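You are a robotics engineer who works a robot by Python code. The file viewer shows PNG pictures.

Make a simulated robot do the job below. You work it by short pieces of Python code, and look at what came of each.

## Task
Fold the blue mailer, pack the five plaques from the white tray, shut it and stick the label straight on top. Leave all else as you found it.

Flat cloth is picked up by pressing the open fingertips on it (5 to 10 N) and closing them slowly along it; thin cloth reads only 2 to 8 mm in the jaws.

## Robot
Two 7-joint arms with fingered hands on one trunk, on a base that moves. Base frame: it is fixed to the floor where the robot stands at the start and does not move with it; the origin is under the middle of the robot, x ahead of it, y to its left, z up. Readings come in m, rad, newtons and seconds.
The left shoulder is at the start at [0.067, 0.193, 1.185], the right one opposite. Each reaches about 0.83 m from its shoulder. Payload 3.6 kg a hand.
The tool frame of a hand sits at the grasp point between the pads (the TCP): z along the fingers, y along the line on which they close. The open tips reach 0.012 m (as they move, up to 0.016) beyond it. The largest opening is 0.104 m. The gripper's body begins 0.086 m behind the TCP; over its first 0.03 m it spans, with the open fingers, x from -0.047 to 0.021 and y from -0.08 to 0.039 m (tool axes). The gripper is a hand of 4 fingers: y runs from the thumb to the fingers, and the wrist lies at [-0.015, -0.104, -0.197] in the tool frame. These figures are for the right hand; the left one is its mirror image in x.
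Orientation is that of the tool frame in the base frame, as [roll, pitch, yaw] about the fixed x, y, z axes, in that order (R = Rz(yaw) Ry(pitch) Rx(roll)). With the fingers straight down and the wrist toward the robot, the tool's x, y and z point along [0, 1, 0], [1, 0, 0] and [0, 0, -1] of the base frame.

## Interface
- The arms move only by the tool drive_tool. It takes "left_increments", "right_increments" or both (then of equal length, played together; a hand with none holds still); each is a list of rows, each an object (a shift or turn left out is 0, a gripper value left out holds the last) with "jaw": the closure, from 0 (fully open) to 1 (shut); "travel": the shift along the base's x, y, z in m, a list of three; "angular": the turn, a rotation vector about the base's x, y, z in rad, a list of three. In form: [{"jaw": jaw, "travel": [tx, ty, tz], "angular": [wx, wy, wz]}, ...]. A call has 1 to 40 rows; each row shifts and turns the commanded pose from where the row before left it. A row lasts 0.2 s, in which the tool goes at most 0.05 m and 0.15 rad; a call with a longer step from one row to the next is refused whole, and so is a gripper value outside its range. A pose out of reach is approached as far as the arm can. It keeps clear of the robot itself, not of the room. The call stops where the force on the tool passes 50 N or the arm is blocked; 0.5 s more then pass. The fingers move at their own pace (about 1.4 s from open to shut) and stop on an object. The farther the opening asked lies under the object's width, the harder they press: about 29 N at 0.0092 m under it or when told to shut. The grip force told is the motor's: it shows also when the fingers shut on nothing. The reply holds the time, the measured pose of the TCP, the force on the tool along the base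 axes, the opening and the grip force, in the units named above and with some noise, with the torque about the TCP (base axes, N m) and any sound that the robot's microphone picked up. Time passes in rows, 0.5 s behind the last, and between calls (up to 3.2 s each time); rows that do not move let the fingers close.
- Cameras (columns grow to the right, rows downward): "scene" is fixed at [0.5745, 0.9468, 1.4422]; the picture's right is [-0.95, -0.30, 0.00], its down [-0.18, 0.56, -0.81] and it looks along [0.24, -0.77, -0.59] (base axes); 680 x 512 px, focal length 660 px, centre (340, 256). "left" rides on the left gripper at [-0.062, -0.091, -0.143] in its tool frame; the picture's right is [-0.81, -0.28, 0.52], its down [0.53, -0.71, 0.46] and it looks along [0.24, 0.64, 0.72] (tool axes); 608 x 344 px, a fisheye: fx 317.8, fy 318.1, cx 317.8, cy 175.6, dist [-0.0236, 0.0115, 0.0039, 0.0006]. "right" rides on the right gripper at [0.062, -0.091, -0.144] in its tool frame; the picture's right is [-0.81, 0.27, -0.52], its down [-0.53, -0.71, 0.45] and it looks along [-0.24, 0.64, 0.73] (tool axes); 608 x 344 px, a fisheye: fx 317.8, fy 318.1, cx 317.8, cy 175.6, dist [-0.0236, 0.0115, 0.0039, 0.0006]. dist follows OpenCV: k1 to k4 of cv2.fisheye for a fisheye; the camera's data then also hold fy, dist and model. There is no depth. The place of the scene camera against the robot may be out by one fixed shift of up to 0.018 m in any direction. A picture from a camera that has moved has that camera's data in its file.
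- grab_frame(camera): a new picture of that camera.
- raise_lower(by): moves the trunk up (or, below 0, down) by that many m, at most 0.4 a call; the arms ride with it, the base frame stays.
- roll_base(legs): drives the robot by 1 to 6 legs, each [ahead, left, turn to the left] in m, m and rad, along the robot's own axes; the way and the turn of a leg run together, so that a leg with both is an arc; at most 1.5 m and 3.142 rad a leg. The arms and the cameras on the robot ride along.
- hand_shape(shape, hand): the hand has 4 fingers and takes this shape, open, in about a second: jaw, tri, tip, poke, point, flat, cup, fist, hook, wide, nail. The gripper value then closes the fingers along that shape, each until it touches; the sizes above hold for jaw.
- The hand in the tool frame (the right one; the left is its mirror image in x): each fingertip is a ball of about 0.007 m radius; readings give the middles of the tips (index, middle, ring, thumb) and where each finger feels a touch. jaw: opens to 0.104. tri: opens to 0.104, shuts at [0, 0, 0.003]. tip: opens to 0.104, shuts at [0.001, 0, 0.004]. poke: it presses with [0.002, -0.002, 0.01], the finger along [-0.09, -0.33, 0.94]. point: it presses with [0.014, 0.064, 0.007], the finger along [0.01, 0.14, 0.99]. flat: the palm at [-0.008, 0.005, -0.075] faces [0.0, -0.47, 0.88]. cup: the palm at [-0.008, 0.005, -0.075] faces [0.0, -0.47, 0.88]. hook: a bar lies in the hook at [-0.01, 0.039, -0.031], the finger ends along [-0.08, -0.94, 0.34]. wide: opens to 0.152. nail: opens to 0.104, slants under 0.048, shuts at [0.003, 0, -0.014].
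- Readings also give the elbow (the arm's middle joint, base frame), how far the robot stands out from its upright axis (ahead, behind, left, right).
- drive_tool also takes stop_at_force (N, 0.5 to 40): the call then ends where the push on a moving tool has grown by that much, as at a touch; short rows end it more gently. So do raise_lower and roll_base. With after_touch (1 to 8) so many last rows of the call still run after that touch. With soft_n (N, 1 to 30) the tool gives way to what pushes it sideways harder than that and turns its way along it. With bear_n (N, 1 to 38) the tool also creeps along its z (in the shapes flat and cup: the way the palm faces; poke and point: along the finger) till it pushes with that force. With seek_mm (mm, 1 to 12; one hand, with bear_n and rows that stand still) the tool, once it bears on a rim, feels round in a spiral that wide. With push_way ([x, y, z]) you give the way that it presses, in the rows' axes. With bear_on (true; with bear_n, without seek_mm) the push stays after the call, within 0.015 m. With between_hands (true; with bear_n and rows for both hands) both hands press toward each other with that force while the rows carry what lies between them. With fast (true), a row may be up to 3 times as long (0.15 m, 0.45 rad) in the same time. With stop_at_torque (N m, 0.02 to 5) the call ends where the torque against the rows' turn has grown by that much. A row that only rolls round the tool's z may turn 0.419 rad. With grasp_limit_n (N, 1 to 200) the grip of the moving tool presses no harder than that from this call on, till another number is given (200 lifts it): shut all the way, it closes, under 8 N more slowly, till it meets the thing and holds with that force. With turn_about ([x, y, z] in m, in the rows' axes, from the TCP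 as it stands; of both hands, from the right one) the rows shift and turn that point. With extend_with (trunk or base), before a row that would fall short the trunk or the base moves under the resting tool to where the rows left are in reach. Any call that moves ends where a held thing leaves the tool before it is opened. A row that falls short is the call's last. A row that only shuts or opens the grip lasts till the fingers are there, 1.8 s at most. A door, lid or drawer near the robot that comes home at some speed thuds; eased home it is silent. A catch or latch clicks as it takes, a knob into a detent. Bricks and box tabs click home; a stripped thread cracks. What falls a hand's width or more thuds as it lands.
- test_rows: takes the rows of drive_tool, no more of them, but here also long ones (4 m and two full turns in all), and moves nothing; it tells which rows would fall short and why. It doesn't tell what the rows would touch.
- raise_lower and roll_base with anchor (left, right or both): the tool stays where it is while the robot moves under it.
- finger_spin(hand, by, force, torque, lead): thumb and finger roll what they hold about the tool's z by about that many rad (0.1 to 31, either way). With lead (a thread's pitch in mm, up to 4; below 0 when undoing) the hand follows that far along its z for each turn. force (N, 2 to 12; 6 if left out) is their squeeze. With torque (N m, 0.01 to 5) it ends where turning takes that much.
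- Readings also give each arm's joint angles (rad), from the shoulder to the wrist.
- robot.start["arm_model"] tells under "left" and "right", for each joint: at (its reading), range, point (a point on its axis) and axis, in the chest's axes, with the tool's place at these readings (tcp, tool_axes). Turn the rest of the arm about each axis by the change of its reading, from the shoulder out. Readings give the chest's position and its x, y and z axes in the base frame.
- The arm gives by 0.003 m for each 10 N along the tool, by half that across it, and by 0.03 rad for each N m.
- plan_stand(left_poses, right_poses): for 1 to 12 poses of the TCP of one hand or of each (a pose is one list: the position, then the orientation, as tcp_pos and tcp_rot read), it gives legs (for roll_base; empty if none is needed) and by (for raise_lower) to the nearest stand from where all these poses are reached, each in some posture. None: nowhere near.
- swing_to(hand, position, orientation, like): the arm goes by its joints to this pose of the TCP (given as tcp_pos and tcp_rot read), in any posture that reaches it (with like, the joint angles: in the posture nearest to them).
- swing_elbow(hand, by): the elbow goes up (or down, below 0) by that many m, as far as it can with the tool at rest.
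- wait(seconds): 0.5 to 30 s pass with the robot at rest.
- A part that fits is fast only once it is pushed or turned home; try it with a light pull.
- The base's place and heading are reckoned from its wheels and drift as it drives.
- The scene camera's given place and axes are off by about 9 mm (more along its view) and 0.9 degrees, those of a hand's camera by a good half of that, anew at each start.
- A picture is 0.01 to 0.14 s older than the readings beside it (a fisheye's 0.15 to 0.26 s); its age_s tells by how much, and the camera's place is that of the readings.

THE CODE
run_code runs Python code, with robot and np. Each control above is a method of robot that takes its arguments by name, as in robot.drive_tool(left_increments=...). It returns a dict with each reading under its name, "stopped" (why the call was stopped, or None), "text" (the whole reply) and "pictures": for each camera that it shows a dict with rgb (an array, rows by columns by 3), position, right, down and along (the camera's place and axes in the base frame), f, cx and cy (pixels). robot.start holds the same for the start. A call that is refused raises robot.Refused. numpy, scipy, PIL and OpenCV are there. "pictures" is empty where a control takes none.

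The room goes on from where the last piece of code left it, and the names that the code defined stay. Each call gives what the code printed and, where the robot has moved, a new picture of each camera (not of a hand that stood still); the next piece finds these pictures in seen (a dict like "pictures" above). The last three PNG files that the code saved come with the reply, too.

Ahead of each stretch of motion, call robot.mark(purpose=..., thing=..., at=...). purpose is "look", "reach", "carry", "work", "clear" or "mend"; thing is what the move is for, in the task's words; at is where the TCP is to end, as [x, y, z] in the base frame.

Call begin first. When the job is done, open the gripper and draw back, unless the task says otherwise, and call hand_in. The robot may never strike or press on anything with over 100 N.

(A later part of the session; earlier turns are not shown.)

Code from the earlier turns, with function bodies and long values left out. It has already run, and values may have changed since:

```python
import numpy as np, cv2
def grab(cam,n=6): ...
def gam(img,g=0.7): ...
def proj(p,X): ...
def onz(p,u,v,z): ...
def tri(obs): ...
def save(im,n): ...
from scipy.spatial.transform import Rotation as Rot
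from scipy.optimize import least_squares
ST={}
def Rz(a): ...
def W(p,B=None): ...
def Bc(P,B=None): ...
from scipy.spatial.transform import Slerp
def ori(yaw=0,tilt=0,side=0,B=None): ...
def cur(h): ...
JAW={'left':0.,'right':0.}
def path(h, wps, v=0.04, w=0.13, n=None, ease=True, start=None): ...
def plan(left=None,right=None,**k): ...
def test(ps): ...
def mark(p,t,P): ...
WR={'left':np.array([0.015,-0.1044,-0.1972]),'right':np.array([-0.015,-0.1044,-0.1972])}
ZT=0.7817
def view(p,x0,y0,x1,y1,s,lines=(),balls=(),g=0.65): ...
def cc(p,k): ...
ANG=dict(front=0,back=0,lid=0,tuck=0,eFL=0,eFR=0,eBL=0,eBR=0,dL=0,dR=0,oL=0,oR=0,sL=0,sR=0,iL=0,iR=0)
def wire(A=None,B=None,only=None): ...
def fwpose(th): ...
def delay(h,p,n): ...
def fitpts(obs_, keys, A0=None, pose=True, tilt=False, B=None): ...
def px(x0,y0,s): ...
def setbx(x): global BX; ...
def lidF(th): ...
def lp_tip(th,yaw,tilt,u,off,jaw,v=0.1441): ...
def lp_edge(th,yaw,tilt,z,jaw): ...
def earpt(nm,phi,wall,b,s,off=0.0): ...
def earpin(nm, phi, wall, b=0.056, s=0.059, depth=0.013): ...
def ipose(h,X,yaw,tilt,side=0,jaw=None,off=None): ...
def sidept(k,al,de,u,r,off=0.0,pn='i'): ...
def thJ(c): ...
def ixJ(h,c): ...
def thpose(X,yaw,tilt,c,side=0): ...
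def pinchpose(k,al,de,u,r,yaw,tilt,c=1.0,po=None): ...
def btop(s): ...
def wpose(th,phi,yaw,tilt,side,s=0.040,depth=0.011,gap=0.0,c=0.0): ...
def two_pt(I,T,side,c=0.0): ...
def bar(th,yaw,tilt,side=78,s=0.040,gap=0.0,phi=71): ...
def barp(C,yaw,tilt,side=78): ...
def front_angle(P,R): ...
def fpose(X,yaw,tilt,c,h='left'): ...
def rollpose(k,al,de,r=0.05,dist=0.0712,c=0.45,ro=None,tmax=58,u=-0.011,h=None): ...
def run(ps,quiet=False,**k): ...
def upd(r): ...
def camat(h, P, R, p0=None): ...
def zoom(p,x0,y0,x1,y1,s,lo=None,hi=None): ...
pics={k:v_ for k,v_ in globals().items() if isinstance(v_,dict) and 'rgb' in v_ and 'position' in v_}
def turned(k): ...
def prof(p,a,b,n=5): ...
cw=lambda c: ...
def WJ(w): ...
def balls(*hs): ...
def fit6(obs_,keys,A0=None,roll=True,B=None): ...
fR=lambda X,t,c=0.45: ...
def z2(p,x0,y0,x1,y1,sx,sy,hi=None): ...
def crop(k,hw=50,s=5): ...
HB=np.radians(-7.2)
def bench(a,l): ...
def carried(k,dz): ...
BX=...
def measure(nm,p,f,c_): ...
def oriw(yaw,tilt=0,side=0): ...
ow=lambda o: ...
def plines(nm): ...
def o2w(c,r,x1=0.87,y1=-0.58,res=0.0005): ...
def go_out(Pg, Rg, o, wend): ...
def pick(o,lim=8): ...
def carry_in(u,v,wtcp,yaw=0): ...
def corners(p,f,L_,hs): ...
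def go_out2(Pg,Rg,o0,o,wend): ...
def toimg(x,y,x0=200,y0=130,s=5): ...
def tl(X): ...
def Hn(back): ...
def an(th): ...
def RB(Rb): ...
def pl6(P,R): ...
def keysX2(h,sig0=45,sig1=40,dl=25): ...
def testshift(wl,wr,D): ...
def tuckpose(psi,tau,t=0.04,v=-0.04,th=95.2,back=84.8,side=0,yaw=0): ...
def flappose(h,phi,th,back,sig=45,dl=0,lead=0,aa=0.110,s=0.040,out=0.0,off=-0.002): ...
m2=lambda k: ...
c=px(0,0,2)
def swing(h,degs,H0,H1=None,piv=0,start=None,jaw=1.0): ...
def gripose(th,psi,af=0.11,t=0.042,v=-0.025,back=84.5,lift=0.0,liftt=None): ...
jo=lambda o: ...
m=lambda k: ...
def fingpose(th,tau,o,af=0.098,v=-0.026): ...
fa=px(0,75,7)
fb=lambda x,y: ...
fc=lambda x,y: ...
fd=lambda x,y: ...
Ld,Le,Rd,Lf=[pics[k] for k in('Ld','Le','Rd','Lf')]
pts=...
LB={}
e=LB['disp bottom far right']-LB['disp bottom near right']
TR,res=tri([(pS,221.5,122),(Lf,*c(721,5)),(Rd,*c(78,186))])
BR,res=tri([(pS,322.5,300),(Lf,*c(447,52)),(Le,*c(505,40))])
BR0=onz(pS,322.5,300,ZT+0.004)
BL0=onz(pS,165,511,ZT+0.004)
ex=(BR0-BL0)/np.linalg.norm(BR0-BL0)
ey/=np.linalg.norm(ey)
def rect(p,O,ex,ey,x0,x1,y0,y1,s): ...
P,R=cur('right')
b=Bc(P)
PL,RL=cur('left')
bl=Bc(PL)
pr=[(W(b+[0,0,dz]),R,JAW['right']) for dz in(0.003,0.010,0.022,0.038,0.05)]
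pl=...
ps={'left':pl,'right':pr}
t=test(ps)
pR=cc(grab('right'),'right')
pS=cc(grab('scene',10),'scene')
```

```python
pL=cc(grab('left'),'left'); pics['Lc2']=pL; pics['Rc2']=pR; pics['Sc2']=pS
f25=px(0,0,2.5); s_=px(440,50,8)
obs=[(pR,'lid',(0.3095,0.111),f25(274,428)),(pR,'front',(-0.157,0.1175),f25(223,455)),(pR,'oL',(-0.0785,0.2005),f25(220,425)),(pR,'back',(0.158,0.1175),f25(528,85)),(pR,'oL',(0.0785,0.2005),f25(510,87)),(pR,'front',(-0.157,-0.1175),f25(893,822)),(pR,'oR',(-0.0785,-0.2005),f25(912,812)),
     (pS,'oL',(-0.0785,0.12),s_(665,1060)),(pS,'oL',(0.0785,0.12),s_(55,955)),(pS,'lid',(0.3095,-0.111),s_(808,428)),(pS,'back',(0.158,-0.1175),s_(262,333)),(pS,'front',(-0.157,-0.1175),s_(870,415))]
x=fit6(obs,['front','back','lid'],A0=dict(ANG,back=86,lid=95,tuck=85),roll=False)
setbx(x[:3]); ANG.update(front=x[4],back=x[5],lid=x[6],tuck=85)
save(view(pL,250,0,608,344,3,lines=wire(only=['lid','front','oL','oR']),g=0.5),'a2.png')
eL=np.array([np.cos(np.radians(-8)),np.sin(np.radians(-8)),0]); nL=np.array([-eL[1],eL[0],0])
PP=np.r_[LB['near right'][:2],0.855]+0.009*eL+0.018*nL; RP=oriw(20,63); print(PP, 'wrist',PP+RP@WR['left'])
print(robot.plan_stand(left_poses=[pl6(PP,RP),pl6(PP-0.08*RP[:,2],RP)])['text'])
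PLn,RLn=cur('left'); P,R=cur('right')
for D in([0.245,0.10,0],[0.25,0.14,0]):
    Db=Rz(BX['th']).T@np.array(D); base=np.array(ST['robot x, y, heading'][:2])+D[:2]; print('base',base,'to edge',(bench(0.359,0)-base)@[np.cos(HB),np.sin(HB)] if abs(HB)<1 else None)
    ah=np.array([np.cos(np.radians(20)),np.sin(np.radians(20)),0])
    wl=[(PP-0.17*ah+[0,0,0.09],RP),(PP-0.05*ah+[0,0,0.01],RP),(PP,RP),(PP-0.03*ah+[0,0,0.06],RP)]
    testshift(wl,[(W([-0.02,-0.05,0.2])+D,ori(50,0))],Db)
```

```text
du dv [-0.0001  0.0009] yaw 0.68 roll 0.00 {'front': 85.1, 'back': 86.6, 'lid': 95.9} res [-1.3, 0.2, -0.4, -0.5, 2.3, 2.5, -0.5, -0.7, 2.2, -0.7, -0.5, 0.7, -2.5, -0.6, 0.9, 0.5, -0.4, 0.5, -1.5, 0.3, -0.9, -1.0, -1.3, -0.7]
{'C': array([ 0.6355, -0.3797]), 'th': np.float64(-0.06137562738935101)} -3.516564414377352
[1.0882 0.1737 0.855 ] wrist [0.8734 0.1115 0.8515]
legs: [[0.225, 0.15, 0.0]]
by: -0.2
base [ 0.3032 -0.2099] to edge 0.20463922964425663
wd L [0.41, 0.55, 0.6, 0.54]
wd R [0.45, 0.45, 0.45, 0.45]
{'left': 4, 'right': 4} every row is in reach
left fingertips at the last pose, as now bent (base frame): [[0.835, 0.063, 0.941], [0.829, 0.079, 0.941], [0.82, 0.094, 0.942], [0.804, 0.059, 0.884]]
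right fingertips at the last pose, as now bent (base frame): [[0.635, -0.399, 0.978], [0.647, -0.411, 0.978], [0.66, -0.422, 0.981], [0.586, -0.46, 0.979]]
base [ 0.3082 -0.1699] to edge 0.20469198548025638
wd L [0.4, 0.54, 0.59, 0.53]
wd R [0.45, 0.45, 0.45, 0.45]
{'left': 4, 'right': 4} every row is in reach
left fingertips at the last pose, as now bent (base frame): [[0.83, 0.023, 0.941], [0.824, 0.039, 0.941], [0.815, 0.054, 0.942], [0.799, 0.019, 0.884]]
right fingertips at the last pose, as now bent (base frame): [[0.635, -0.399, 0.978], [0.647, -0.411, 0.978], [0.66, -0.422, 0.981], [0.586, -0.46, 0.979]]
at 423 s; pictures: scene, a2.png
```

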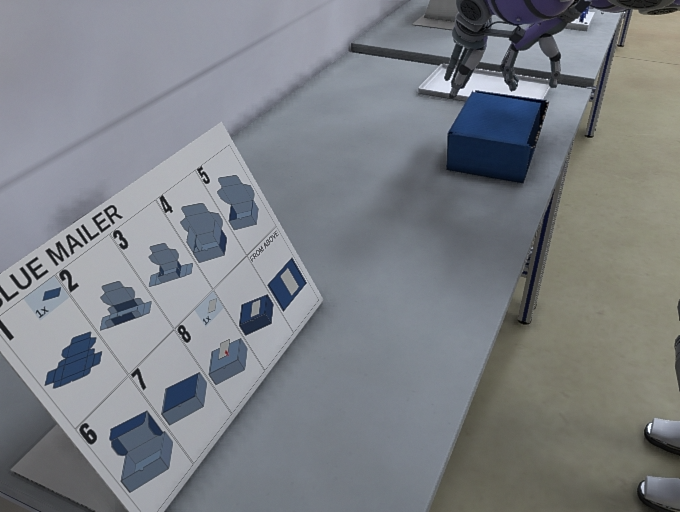

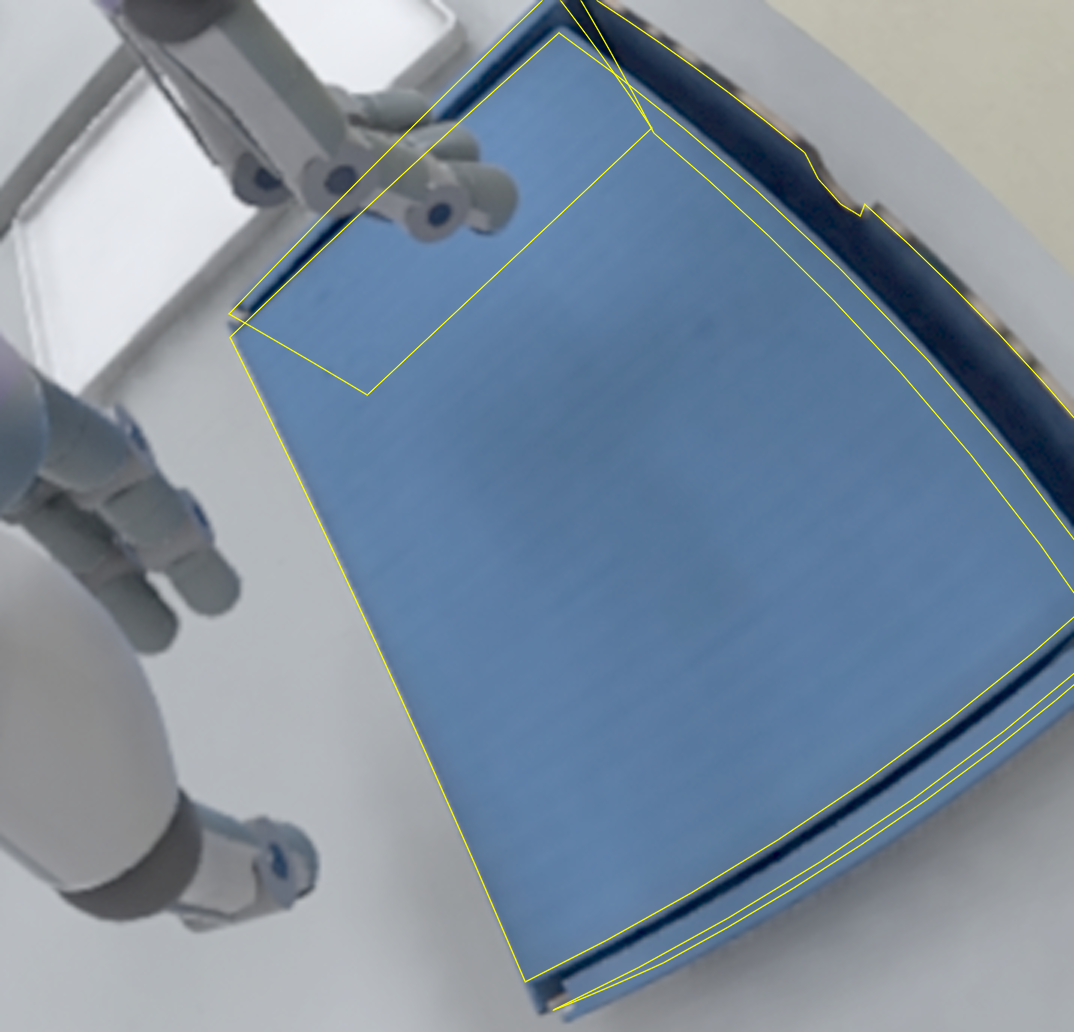

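```python
D=np.array([0.25,0.13,0.0]); DZ=0.08
pre=PP-0.12*ah+[0,0,0.04]; Gl=pre-D+[0,0,DZ]
PLn,RLn=cur('left'); P,R=cur('right'); sl=Slerp([0,1],Rot.from_matrix([RLn,RP])); m=lambda k:sl(k).as_matrix(); jl=1-0.036/0.104
ps=plan(left=[(W([0.075,0.13,0.175]),m(0.22),JAW['left']),(Gl,RP,jl)],right=[(W([-0.045,-0.04,0.19]),ori(10,-6),JAW['right']),(W([-0.03,-0.03,0.25]),ori(50,0),JAW['right'])],v=0.045,w=0.145)
t=test(ps)
print([Bc(p[0]+p[1]@WR['left']).round(2).tolist() for p in ps['left']])
if 'every row' in t:
    mark('reach','label',PP); r=run(ps)
    h_=ST['robot x, y, heading'][2]; leg=Rz(-h_)@D; print(leg)
    r=upd(robot.roll_base(legs=[[float(leg[0]),float(leg[1]),0.0]])); print(r['stopped'],r['robot x, y, heading'])
    if not r['stopped']:
        r=upd(robot.raise_lower(by=-DZ)); print(r['stopped'],r['chest position'],r['left_tcp_pos'],r['left_tcp_rot'],r['right_tcp_pos'],r['left_elbow'])
pL=cc(grab('left'),'left'); pR=cc(grab('right'),'right')
LQ=np.array([LB[k] for k in('near right','near left','far left','far right','near right')])
save(view(pL,0,0,608,344,2,lines=[LQ],balls=balls('left')),'a2.png'); save(view(pR,0,0,608,344,2,lines=[LQ],balls=balls('left')),'a3.png')
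```

```text
{'left': 16, 'right': 16} every row is in reach
left fingertips at the last pose, as now bent (base frame): [[0.745, 0.003, 1.001], [0.739, 0.019, 1.001], [0.73, 0.033, 1.003], [0.715, -0.002, 0.944]]
right fingertips at the last pose, as now bent (base frame): [[0.626, -0.379, 1.028], [0.638, -0.39, 1.028], [0.651, -0.401, 1.031], [0.577, -0.439, 1.029]]
[[0.03, 0.15, 0.34], [0.0, 0.18, 0.34], [-0.02, 0.21, 0.34], [-0.04, 0.24, 0.33], [-0.07, 0.26, 0.32], [-0.09, 0.28, 0.31], [-0.1, 0.29, 0.3], [-0.12, 0.3, 0.28], [-0.13, 0.31, 0.27], [-0.14, 0.32, 0.26], [-0.15, 0.32, 0.24], [-0.15, 0.32, 0.23], [-0.16, 0.32, 0.22], [-0.15, 0.32, 0.2], [-0.15, 0.31, 0.19], [-0.14, 0.31, 0.19]]
t 426.3 stopped: None
  left box [0.067  0.3873 0.1937] F [ 0.9 -0.3 -0.4] M [-0.02  0.05  0.01] w 0.0363 gf 0.0
    tips [[0.0825, 0.3884, 0.2134], [0.0767, 0.4031, 0.214], [0.0662, 0.4175, 0.216], [0.0589, 0.3835, 0.1688]]
  right box [-0.0308 -0.0311  0.2504] F [-0.3 -0.  -0.2] M [ 0.    0.   -0.02] w 0.0604 gf 0.0
    tips [[-0.0113, 0.0022, 0.2462], [0.0018, -0.0098, 0.2464], [0.0162, -0.0186, 0.2493], [-0.0552, -0.0603, 0.2477]]
  * left joints allow a turn about the tool's z of [1.571, -5.411]
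  * right joints allow a turn about the tool's z of [3.142, -1.571]
[0.2302 0.1625 0.    ]
None [0.3114, -0.1816, -0.127]
None [0.3731, -0.1897, 1.117] [0.9747, 0.1366, 0.8957] [2.049, -0.006, 1.925] [0.855, -0.2756, 0.9534] [0.5271, 0.2401, 0.9416]
at 430 s; pictures: scene, right, left, a2.png, a3.png
```

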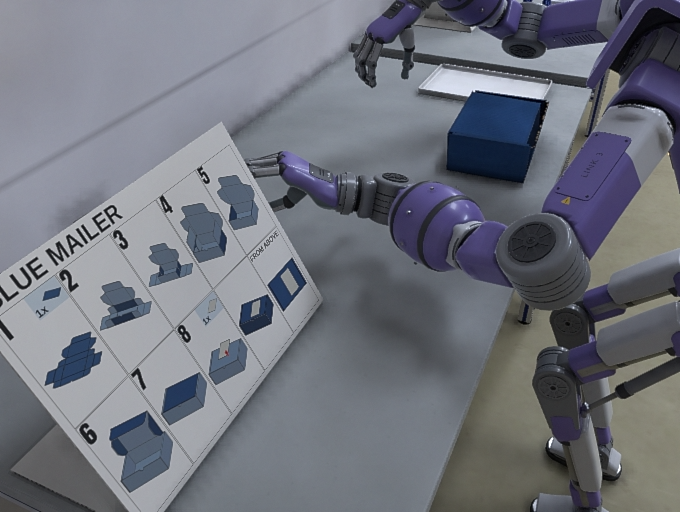

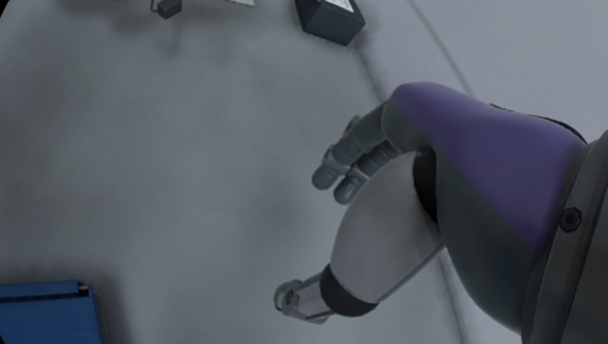

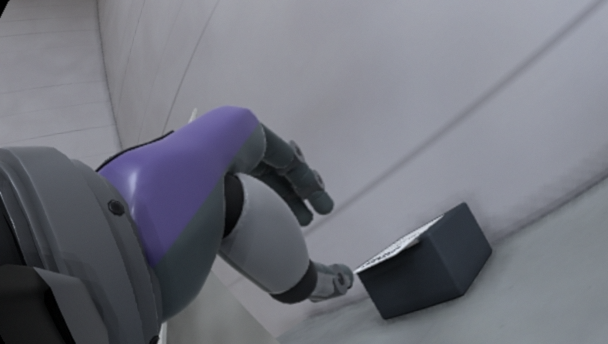

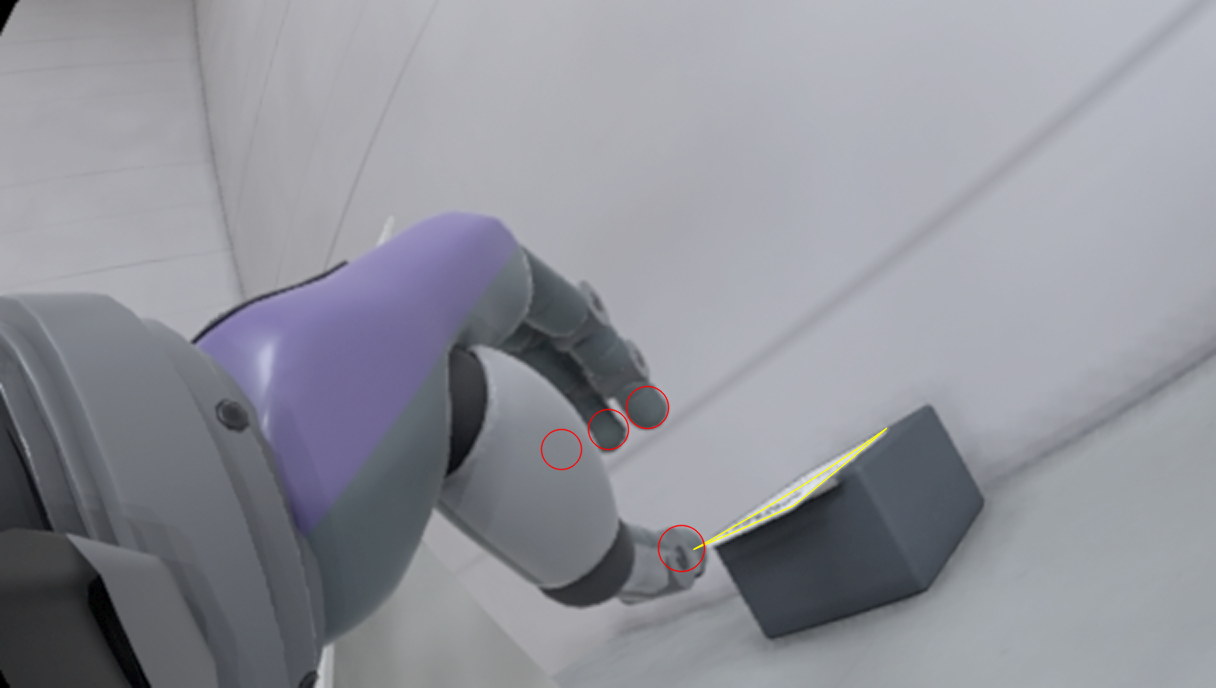

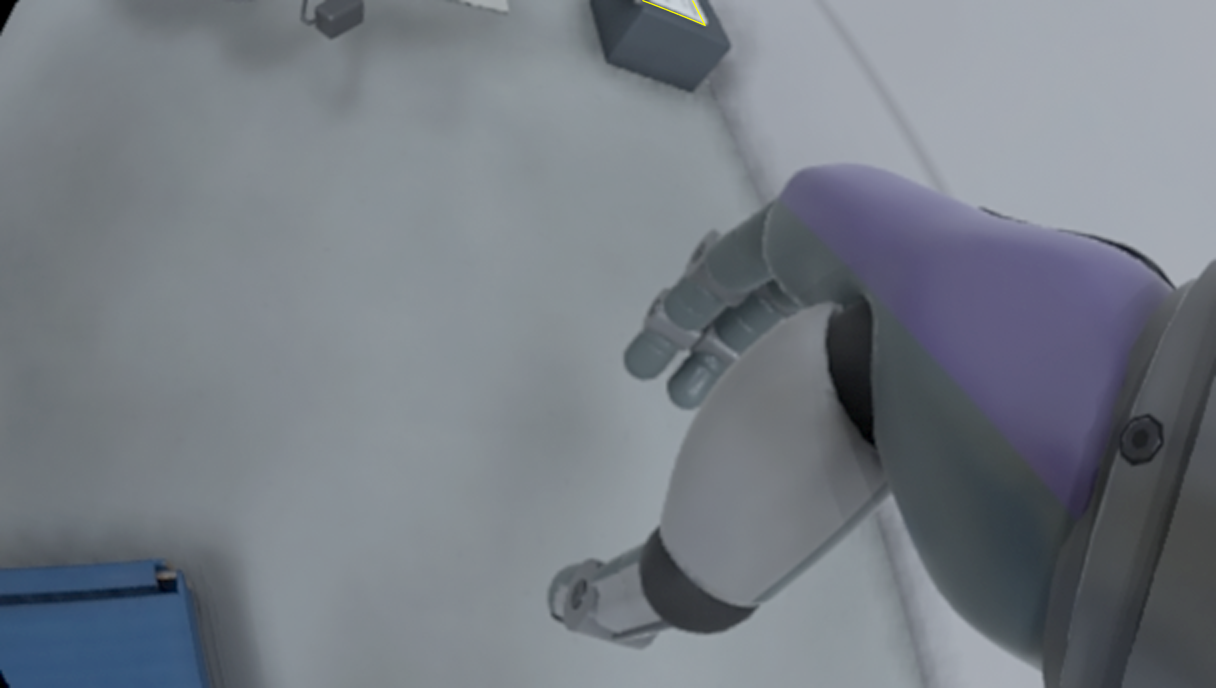

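```python
pL=cc(grab('left',12),'left'); pR=cc(grab('right',12),'right'); pics['Lg']=pL; pics['Rg']=pR
save(view(pL,340,190,500,325,8,g=0.6),'a2.png'); save(view(pR,285,0,375,55,12,g=0.6),'a3.png')
```

```text
at 430 s; pictures: a2.png, a3.png
```

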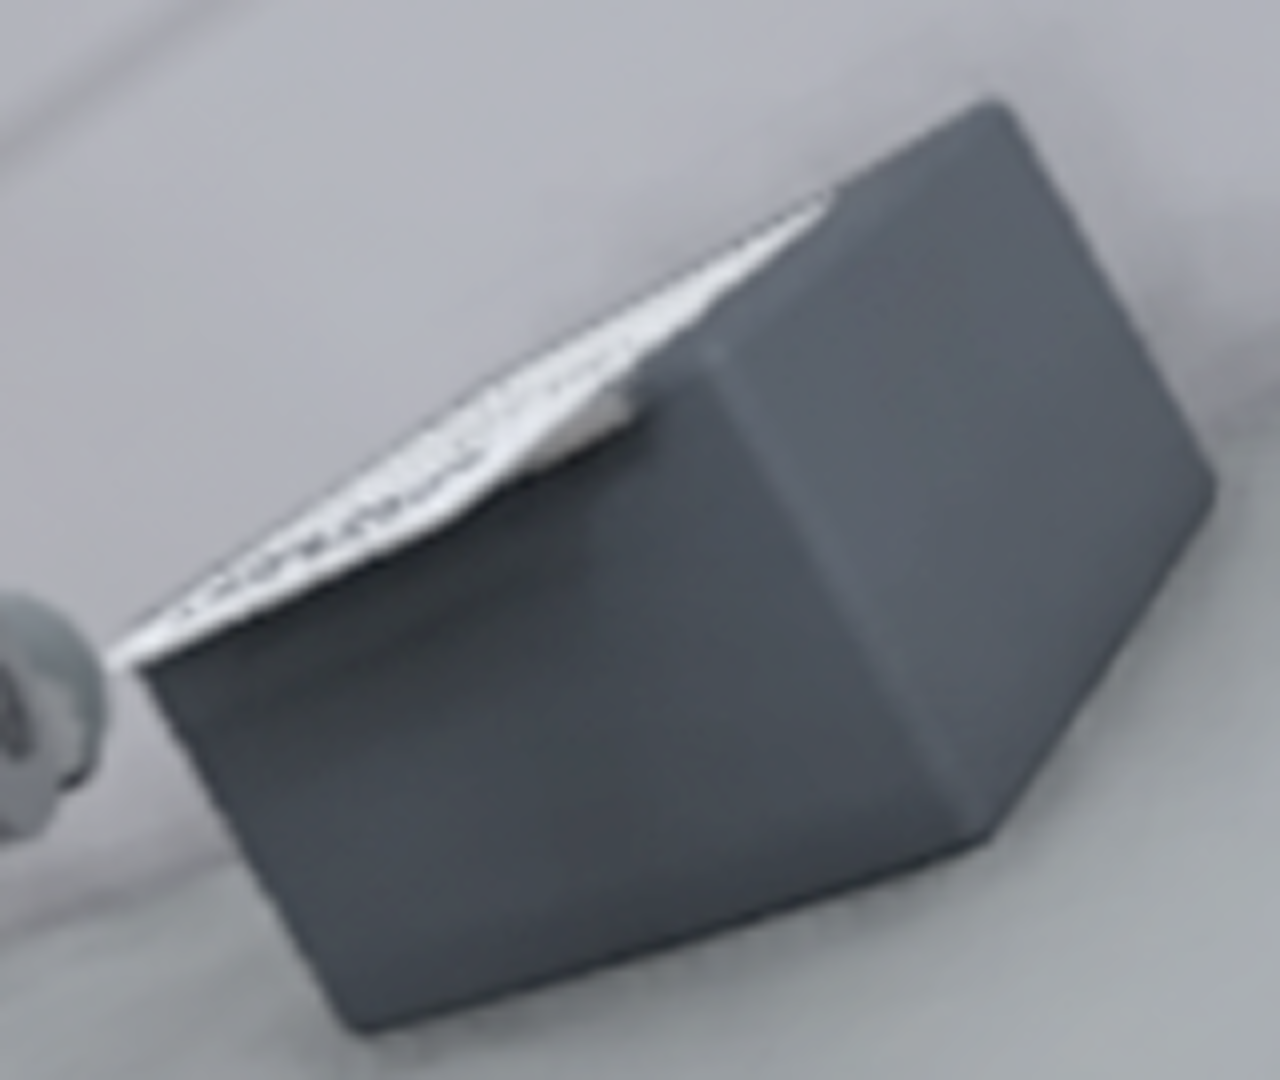

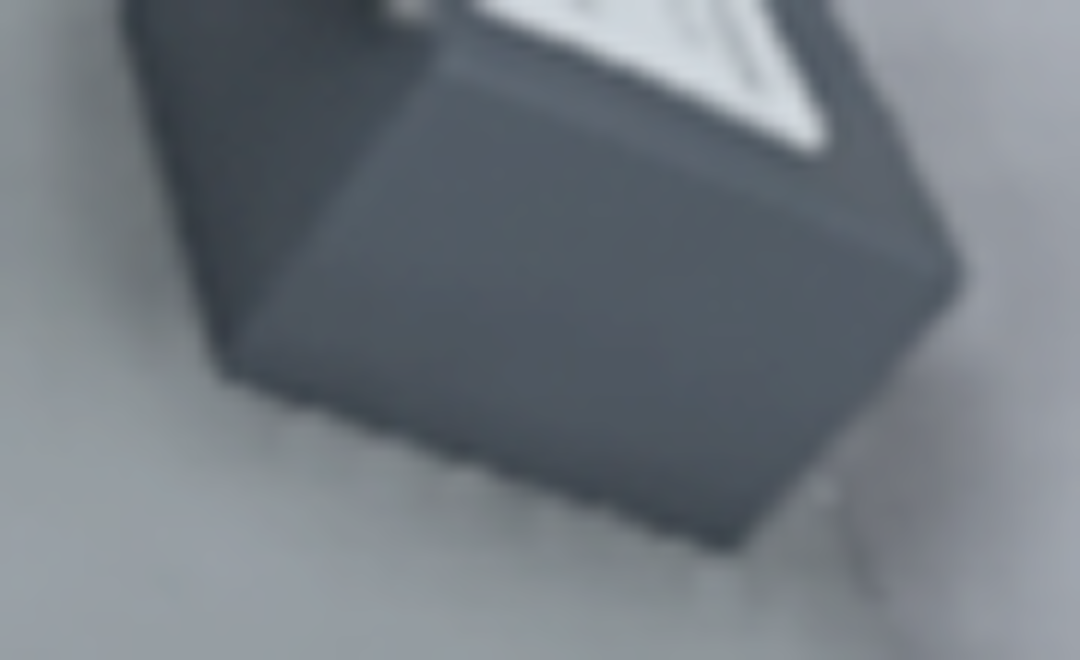

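```python
ga=px(340,190,8); gb=px(285,0,12)
def dmodel(q):
    ox,oy,hd,Ld_,Wd,Hd,ov,lat,Ll,Wl=q[:10]; e=np.array([np.cos(hd),np.sin(hd),0]); n=np.array([-e[1],e[0],0]); O=np.array([ox,oy,ZT]); up=np.array([0,0,Hd])
    nr=O+up-ov*e+lat*n+[0,0,0.0005]
    return {'disp bottom near right':O,'disp bottom far right':O+Ld_*e,'disp top far right':O+Ld_*e+up,'disp top near right':O+up,'disp bottom near left':O+Wd*n,'near right':nr,'near left':nr+Wl*n,'far right':nr+Ll*e,'far left':nr+Ll*e+Wl*n}
new=[(pL,'disp bottom near right',ga(990,845)),(pL,'disp bottom far right',ga(1222,487)),(pL,'disp top far right',ga(1000,90)),(pL,'disp top near right',ga(705,345)),(pL,'disp bottom near left',ga(355,1042)),(pL,'near right',ga(447,520)),(pL,'far right',ga(838,195)),
     (pR,'disp bottom near right',gb(220,378)),(pR,'disp bottom far right',gb(735,557)),(pR,'disp top far right',gb(970,280)),(pR,'far right',gb(830,155))]
old=[(p,k,np.array([u,v])) for k,o in pts.items() for p,u,v in o]; cams=[Ld,Le,Rd,Lf]
def fres(q):
    M=dmodel(q); r=[(proj(p,M[k])-uv)*(1.0 if p is pL else 0.6) for p,k,uv in new]
    for p,k,uv in old:
        i=[j for j,c_ in enumerate(cams) if c_ is p][0]; r.append(proj(p,M[k])-uv+q[10+2*i:12+2*i])
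    return np.r_[np.concatenate(r),q[10:]/3]
q=least_squares(fres,np.r_[1.107,0.131,-0.14,0.107,0.11,0.073,0.028,0.02,0.116,0.077,np.zeros(8)],x_scale=np.r_[[0.001]*10,[1]*8]).x
print(q[:10].round(4),np.degrees(q[2]),q[10:].round(1)); print(fres(q)[:22].round(1)); DM=dmodel(q); print({k:v.round(4).tolist() for k,v in DM.items()})
print('lip',onz(pL,*ga(635,405),ZT+q[5]-0.004))
```

```text
[ 1.1109  0.1349 -0.1719  0.1082  0.1164  0.0724  0.0338  0.0204  0.1166  0.0759] -9.84804917192271 [ 1.   0.5 -1.3 -2.3  1.2  1.   1.7 -2.1]
[-0.5 -0.9 -0.7  0.2 -0.3  1.2  0.8  0.  -0.1 -0.4  0.5 -1.   0.2  1.2 -1.   0.4 -0.9  0.5 -0.5  0.5 -0.8  0.6]
{'disp bottom near right': [1.1109, 0.1349, 0.7817], 'disp bottom far right': [1.2175, 0.1164, 0.7817], 'disp top far right': [1.2175, 0.1164, 0.8541], 'disp top near right': [1.1109, 0.1349, 0.8541], 'disp bottom near left': [1.1308, 0.2496, 0.7817], 'near right': [1.0811, 0.1608, 0.8546], 'near left': [1.0941, 0.2356, 0.8546], 'far right': [1.196, 0.1409, 0.8546], 'far left': [1.209, 0.2156, 0.8546]}
lip [1.1317 0.1575 0.8501]
at 430 s; pictures: none, as the robot has not moved
```

```python
hd=q[2]; eL=np.array([np.cos(hd),np.sin(hd),0]); nL=np.array([-eL[1],eL[0],0])
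PP=DM['near right']+0.013*eL+0.018*nL; RP=oriw(20,63); TP=PP-RP@[0,-0.002,0.003]
pl=path('left',[(TP-0.07*ah+[0,0,0.012],RP,JAW['left']),(TP-0.028*ah+[0,0,0.001],RP,1-0.03/0.104)],v=0.03)
t=test({'left':pl+[(TP,RP,None)]})
if 'every row' in t:
    mark('reach','label',TP); r=run({'left':pl}); print(r['left_tcp_pos'],r['left_elbow'])
pL=cc(grab('left',10),'left'); LQ=np.array([DM[k] for k in('near right','near left','far left','far right','near right')])
DQ=np.array([DM[k] for k in('disp bottom near left','disp bottom near right','disp bottom far right','disp top far right','disp top near right','disp bottom near right')])
save(view(pL,260,140,520,344,5,lines=[LQ,DQ],balls=balls('left')),'a2.png')
```

```text
{'left': 6} every row is in reach
left fingertips at the last pose, as now bent (base frame): [[1.11, 0.175, 0.877], [1.105, 0.191, 0.877], [1.096, 0.205, 0.879], [1.086, 0.172, 0.832]]
t 431.9 stopped: None
  left box [0.3977 0.5698 0.0749] F [-0.4 -0.4 -0.4] M [-0.01 -0.01  0.01] w 0.0305 gf 0.0
    tips [[0.41, 0.5684, 0.0903], [0.406, 0.5847, 0.0934], [0.3957, 0.5999, 0.0958], [0.3927, 0.5663, 0.0566]]
  * left joints allow a turn about the tool's z of [1.222, -5.236]
[1.0674, 0.1647, 0.8566] [0.5862, 0.1839, 0.9169]
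at 432 s; pictures: scene, left, a2.png
```

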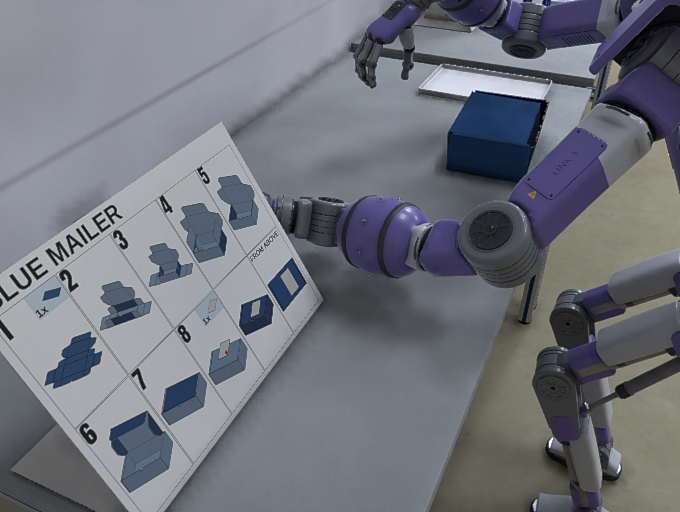

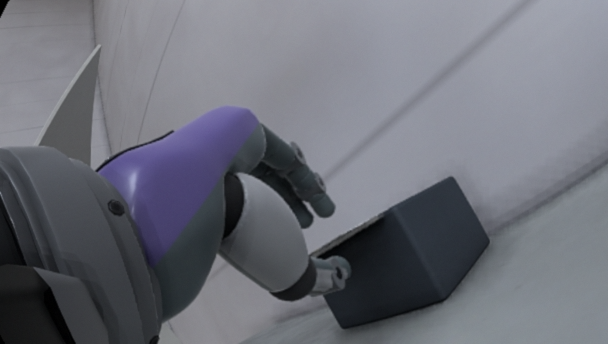

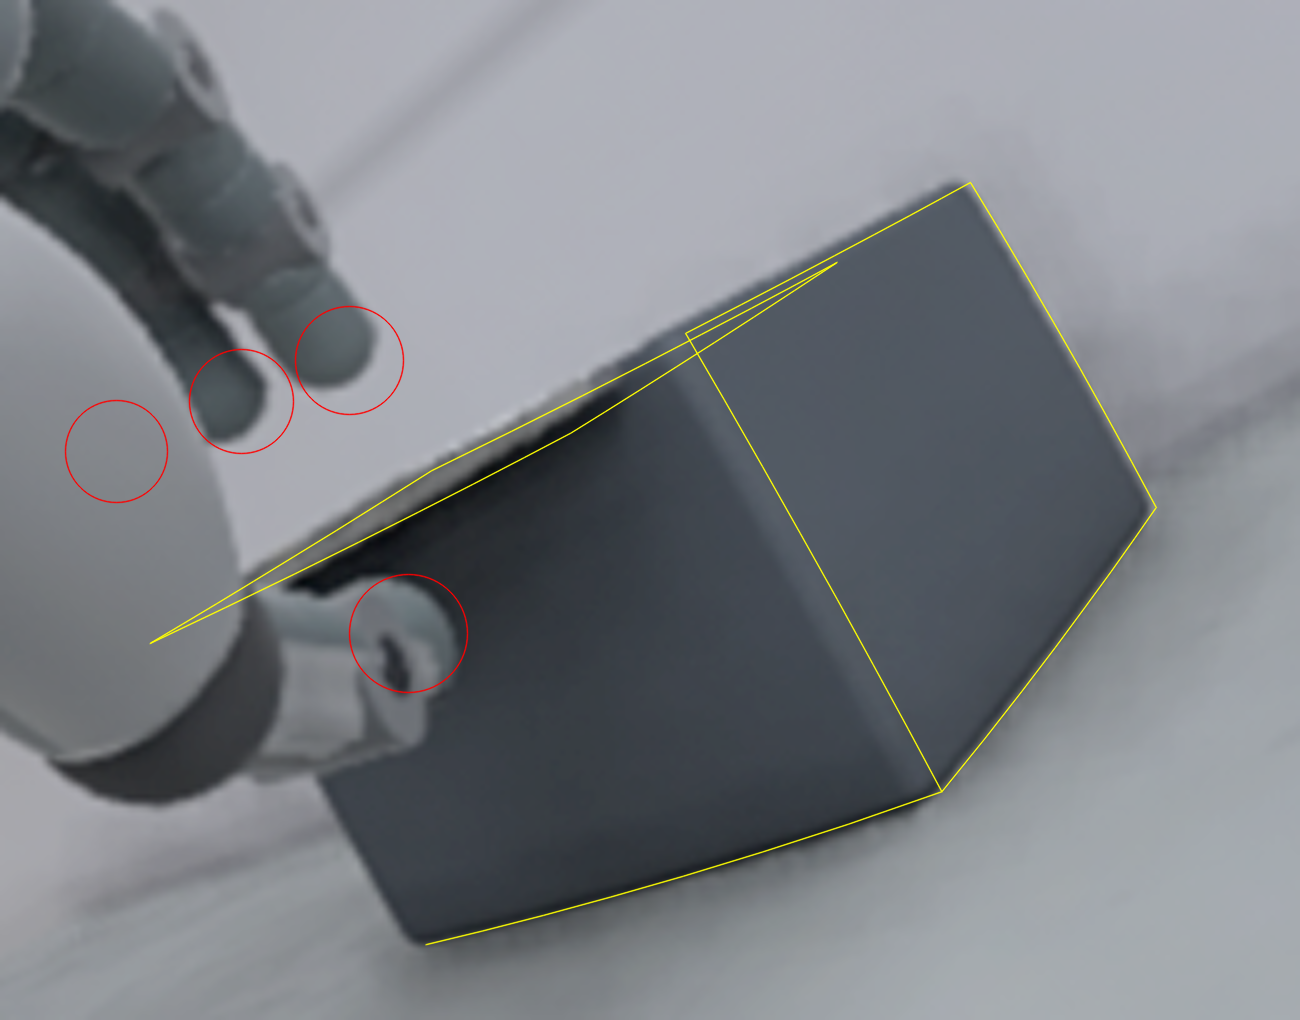

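```python
jo=lambda o:1-o/0.104
pl=[(TP-0.02*ah,RP,jo(0.03)),(TP-0.009*ah,RP,jo(0.025)),(TP-0.002*ah,RP,jo(0.018)),(TP,RP,jo(0.012)),(TP,RP,1.0),(TP,RP,1.0)]
mark('reach','label',TP); r=run({'left':pl},grasp_limit_n=7); print(r['left_tcp_pos'],r['left_elbow'],r.get('left_mean force'))
pL=cc(grab('left',10),'left'); pR=cc(grab('right',6),'right')
save(view(pL,260,140,520,344,5,lines=[LQ],balls=balls('left')),'a2.png'); save(view(pR,150,0,400,80,5),'a3.png')
```

```text
t 434.5 stopped: None
  left box [0.4258 0.5851 0.0769] F [-0.1 -0.3  0.7] M [ 0.05 -0.02 -0.01] w 0.0011 gf 6.8
    tips [[0.4337, 0.583, 0.0799], [0.426, 0.5975, 0.0796], [0.4173, 0.6115, 0.0797], [0.4244, 0.5843, 0.0692]]
  * left_mean force [-0.18, -0.1, 0.58]
  * left_touch [[-0.0058, 0.0011, 0.0061], None, [0.0282, -0.0018, 0.0031], [0.0003, -0.0039, -0.0024]]
  * right_mean force [0.24, -0.05, 0.03]
  * left joints allow a turn about the tool's z of [1.745, -5.236]
[1.0964, 0.1782, 0.8586] [0.6042, 0.1707, 0.9227] [-0.18, -0.1, 0.58]
at 434 s; pictures: scene, left, a2.png, a3.png
```

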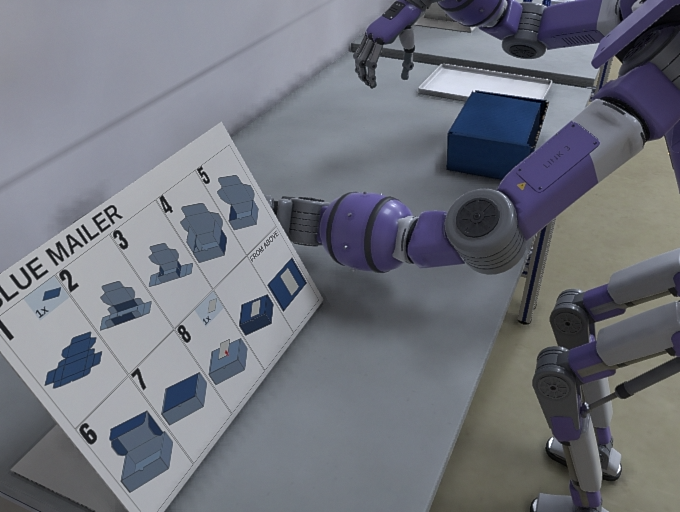

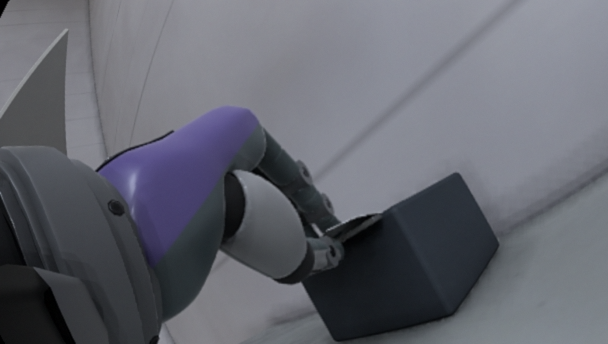

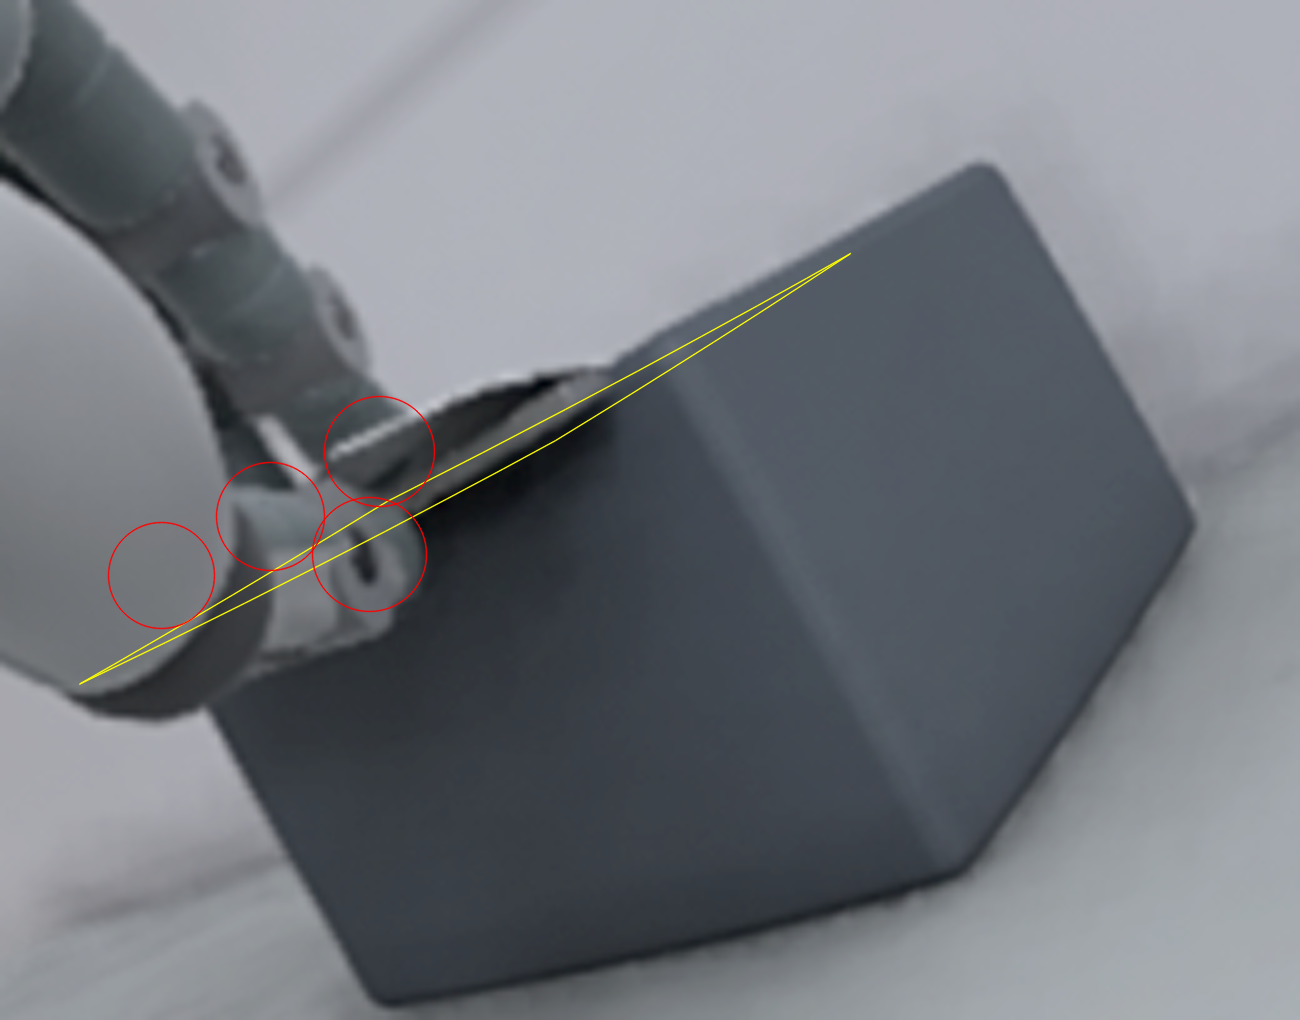

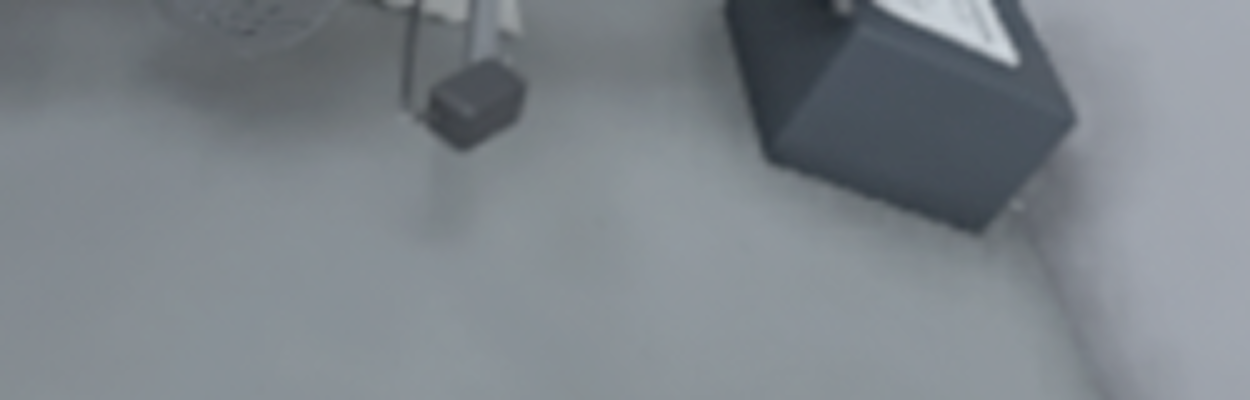

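```python
P,R=cur('left'); up=np.array([0,0,1.])
pl=[(P+eL*du+up*dz,R,1.0) for du,dz in[(0.001,0.004),(0.004,0.011),(0.009,0.022),(0.014,0.034),(0.019,0.046),(0.024,0.058),(0.029,0.070),(0.032,0.082)]]
t=test({'left':pl})
if 'every row' in t:
    mark('carry','label',pl[-1][0]); r=run({'left':pl},grasp_limit_n=10,stop_at_force=5); print(r['left_tcp_pos'],r['left_elbow'])
pL=cc(grab('left',10),'left'); pR=cc(grab('right',6),'right')
save(view(pL,260,140,520,344,5,lines=[LQ,DQ],balls=balls('left')),'a2.png'); save(view(pR,150,0,400,80,5),'a3.png')
```

```text
{'left': 8} every row is in reach
left fingertips at the last pose, as now bent (base frame): [[1.136, 0.168, 0.945], [1.129, 0.183, 0.944], [1.12, 0.198, 0.943], [1.126, 0.17, 0.933]]
t 435.8 stopped: stopped in row 3 (left hand): the force on the tool changed by as much as was asked; the commanded pose now lies on the row's line, as far along as the tool got
  left box [0.4284 0.5836 0.0858] F [ 0.1 -0.5  0.5] M [ 0.03 -0.04 -0.02] w 0.0 gf 10.5
    tips [[0.436, 0.5796, 0.0867], [0.4286, 0.5959, 0.0884], [0.4177, 0.6092, 0.0868], [0.4276, 0.5821, 0.0789]]
  * left_touch [[-0.0066, 0.0002, 0.0053], [0.01, -0.0009, 0.0042], [0.0261, -0.0049, 0.0018], [-0.001, -0.0025, 0.0011]]
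  * left joints allow a turn about the tool's z of [1.745, -5.236]
  * stopped in row 3 (left hand) the force on the tool changed by as much as was asked; the commanded pose now lies on the row's line, as far along as the tool got
[1.0989, 0.1766, 0.8675] [0.6071, 0.1723, 0.9301]
at 436 s; pictures: scene, left, a2.png, a3.png
```

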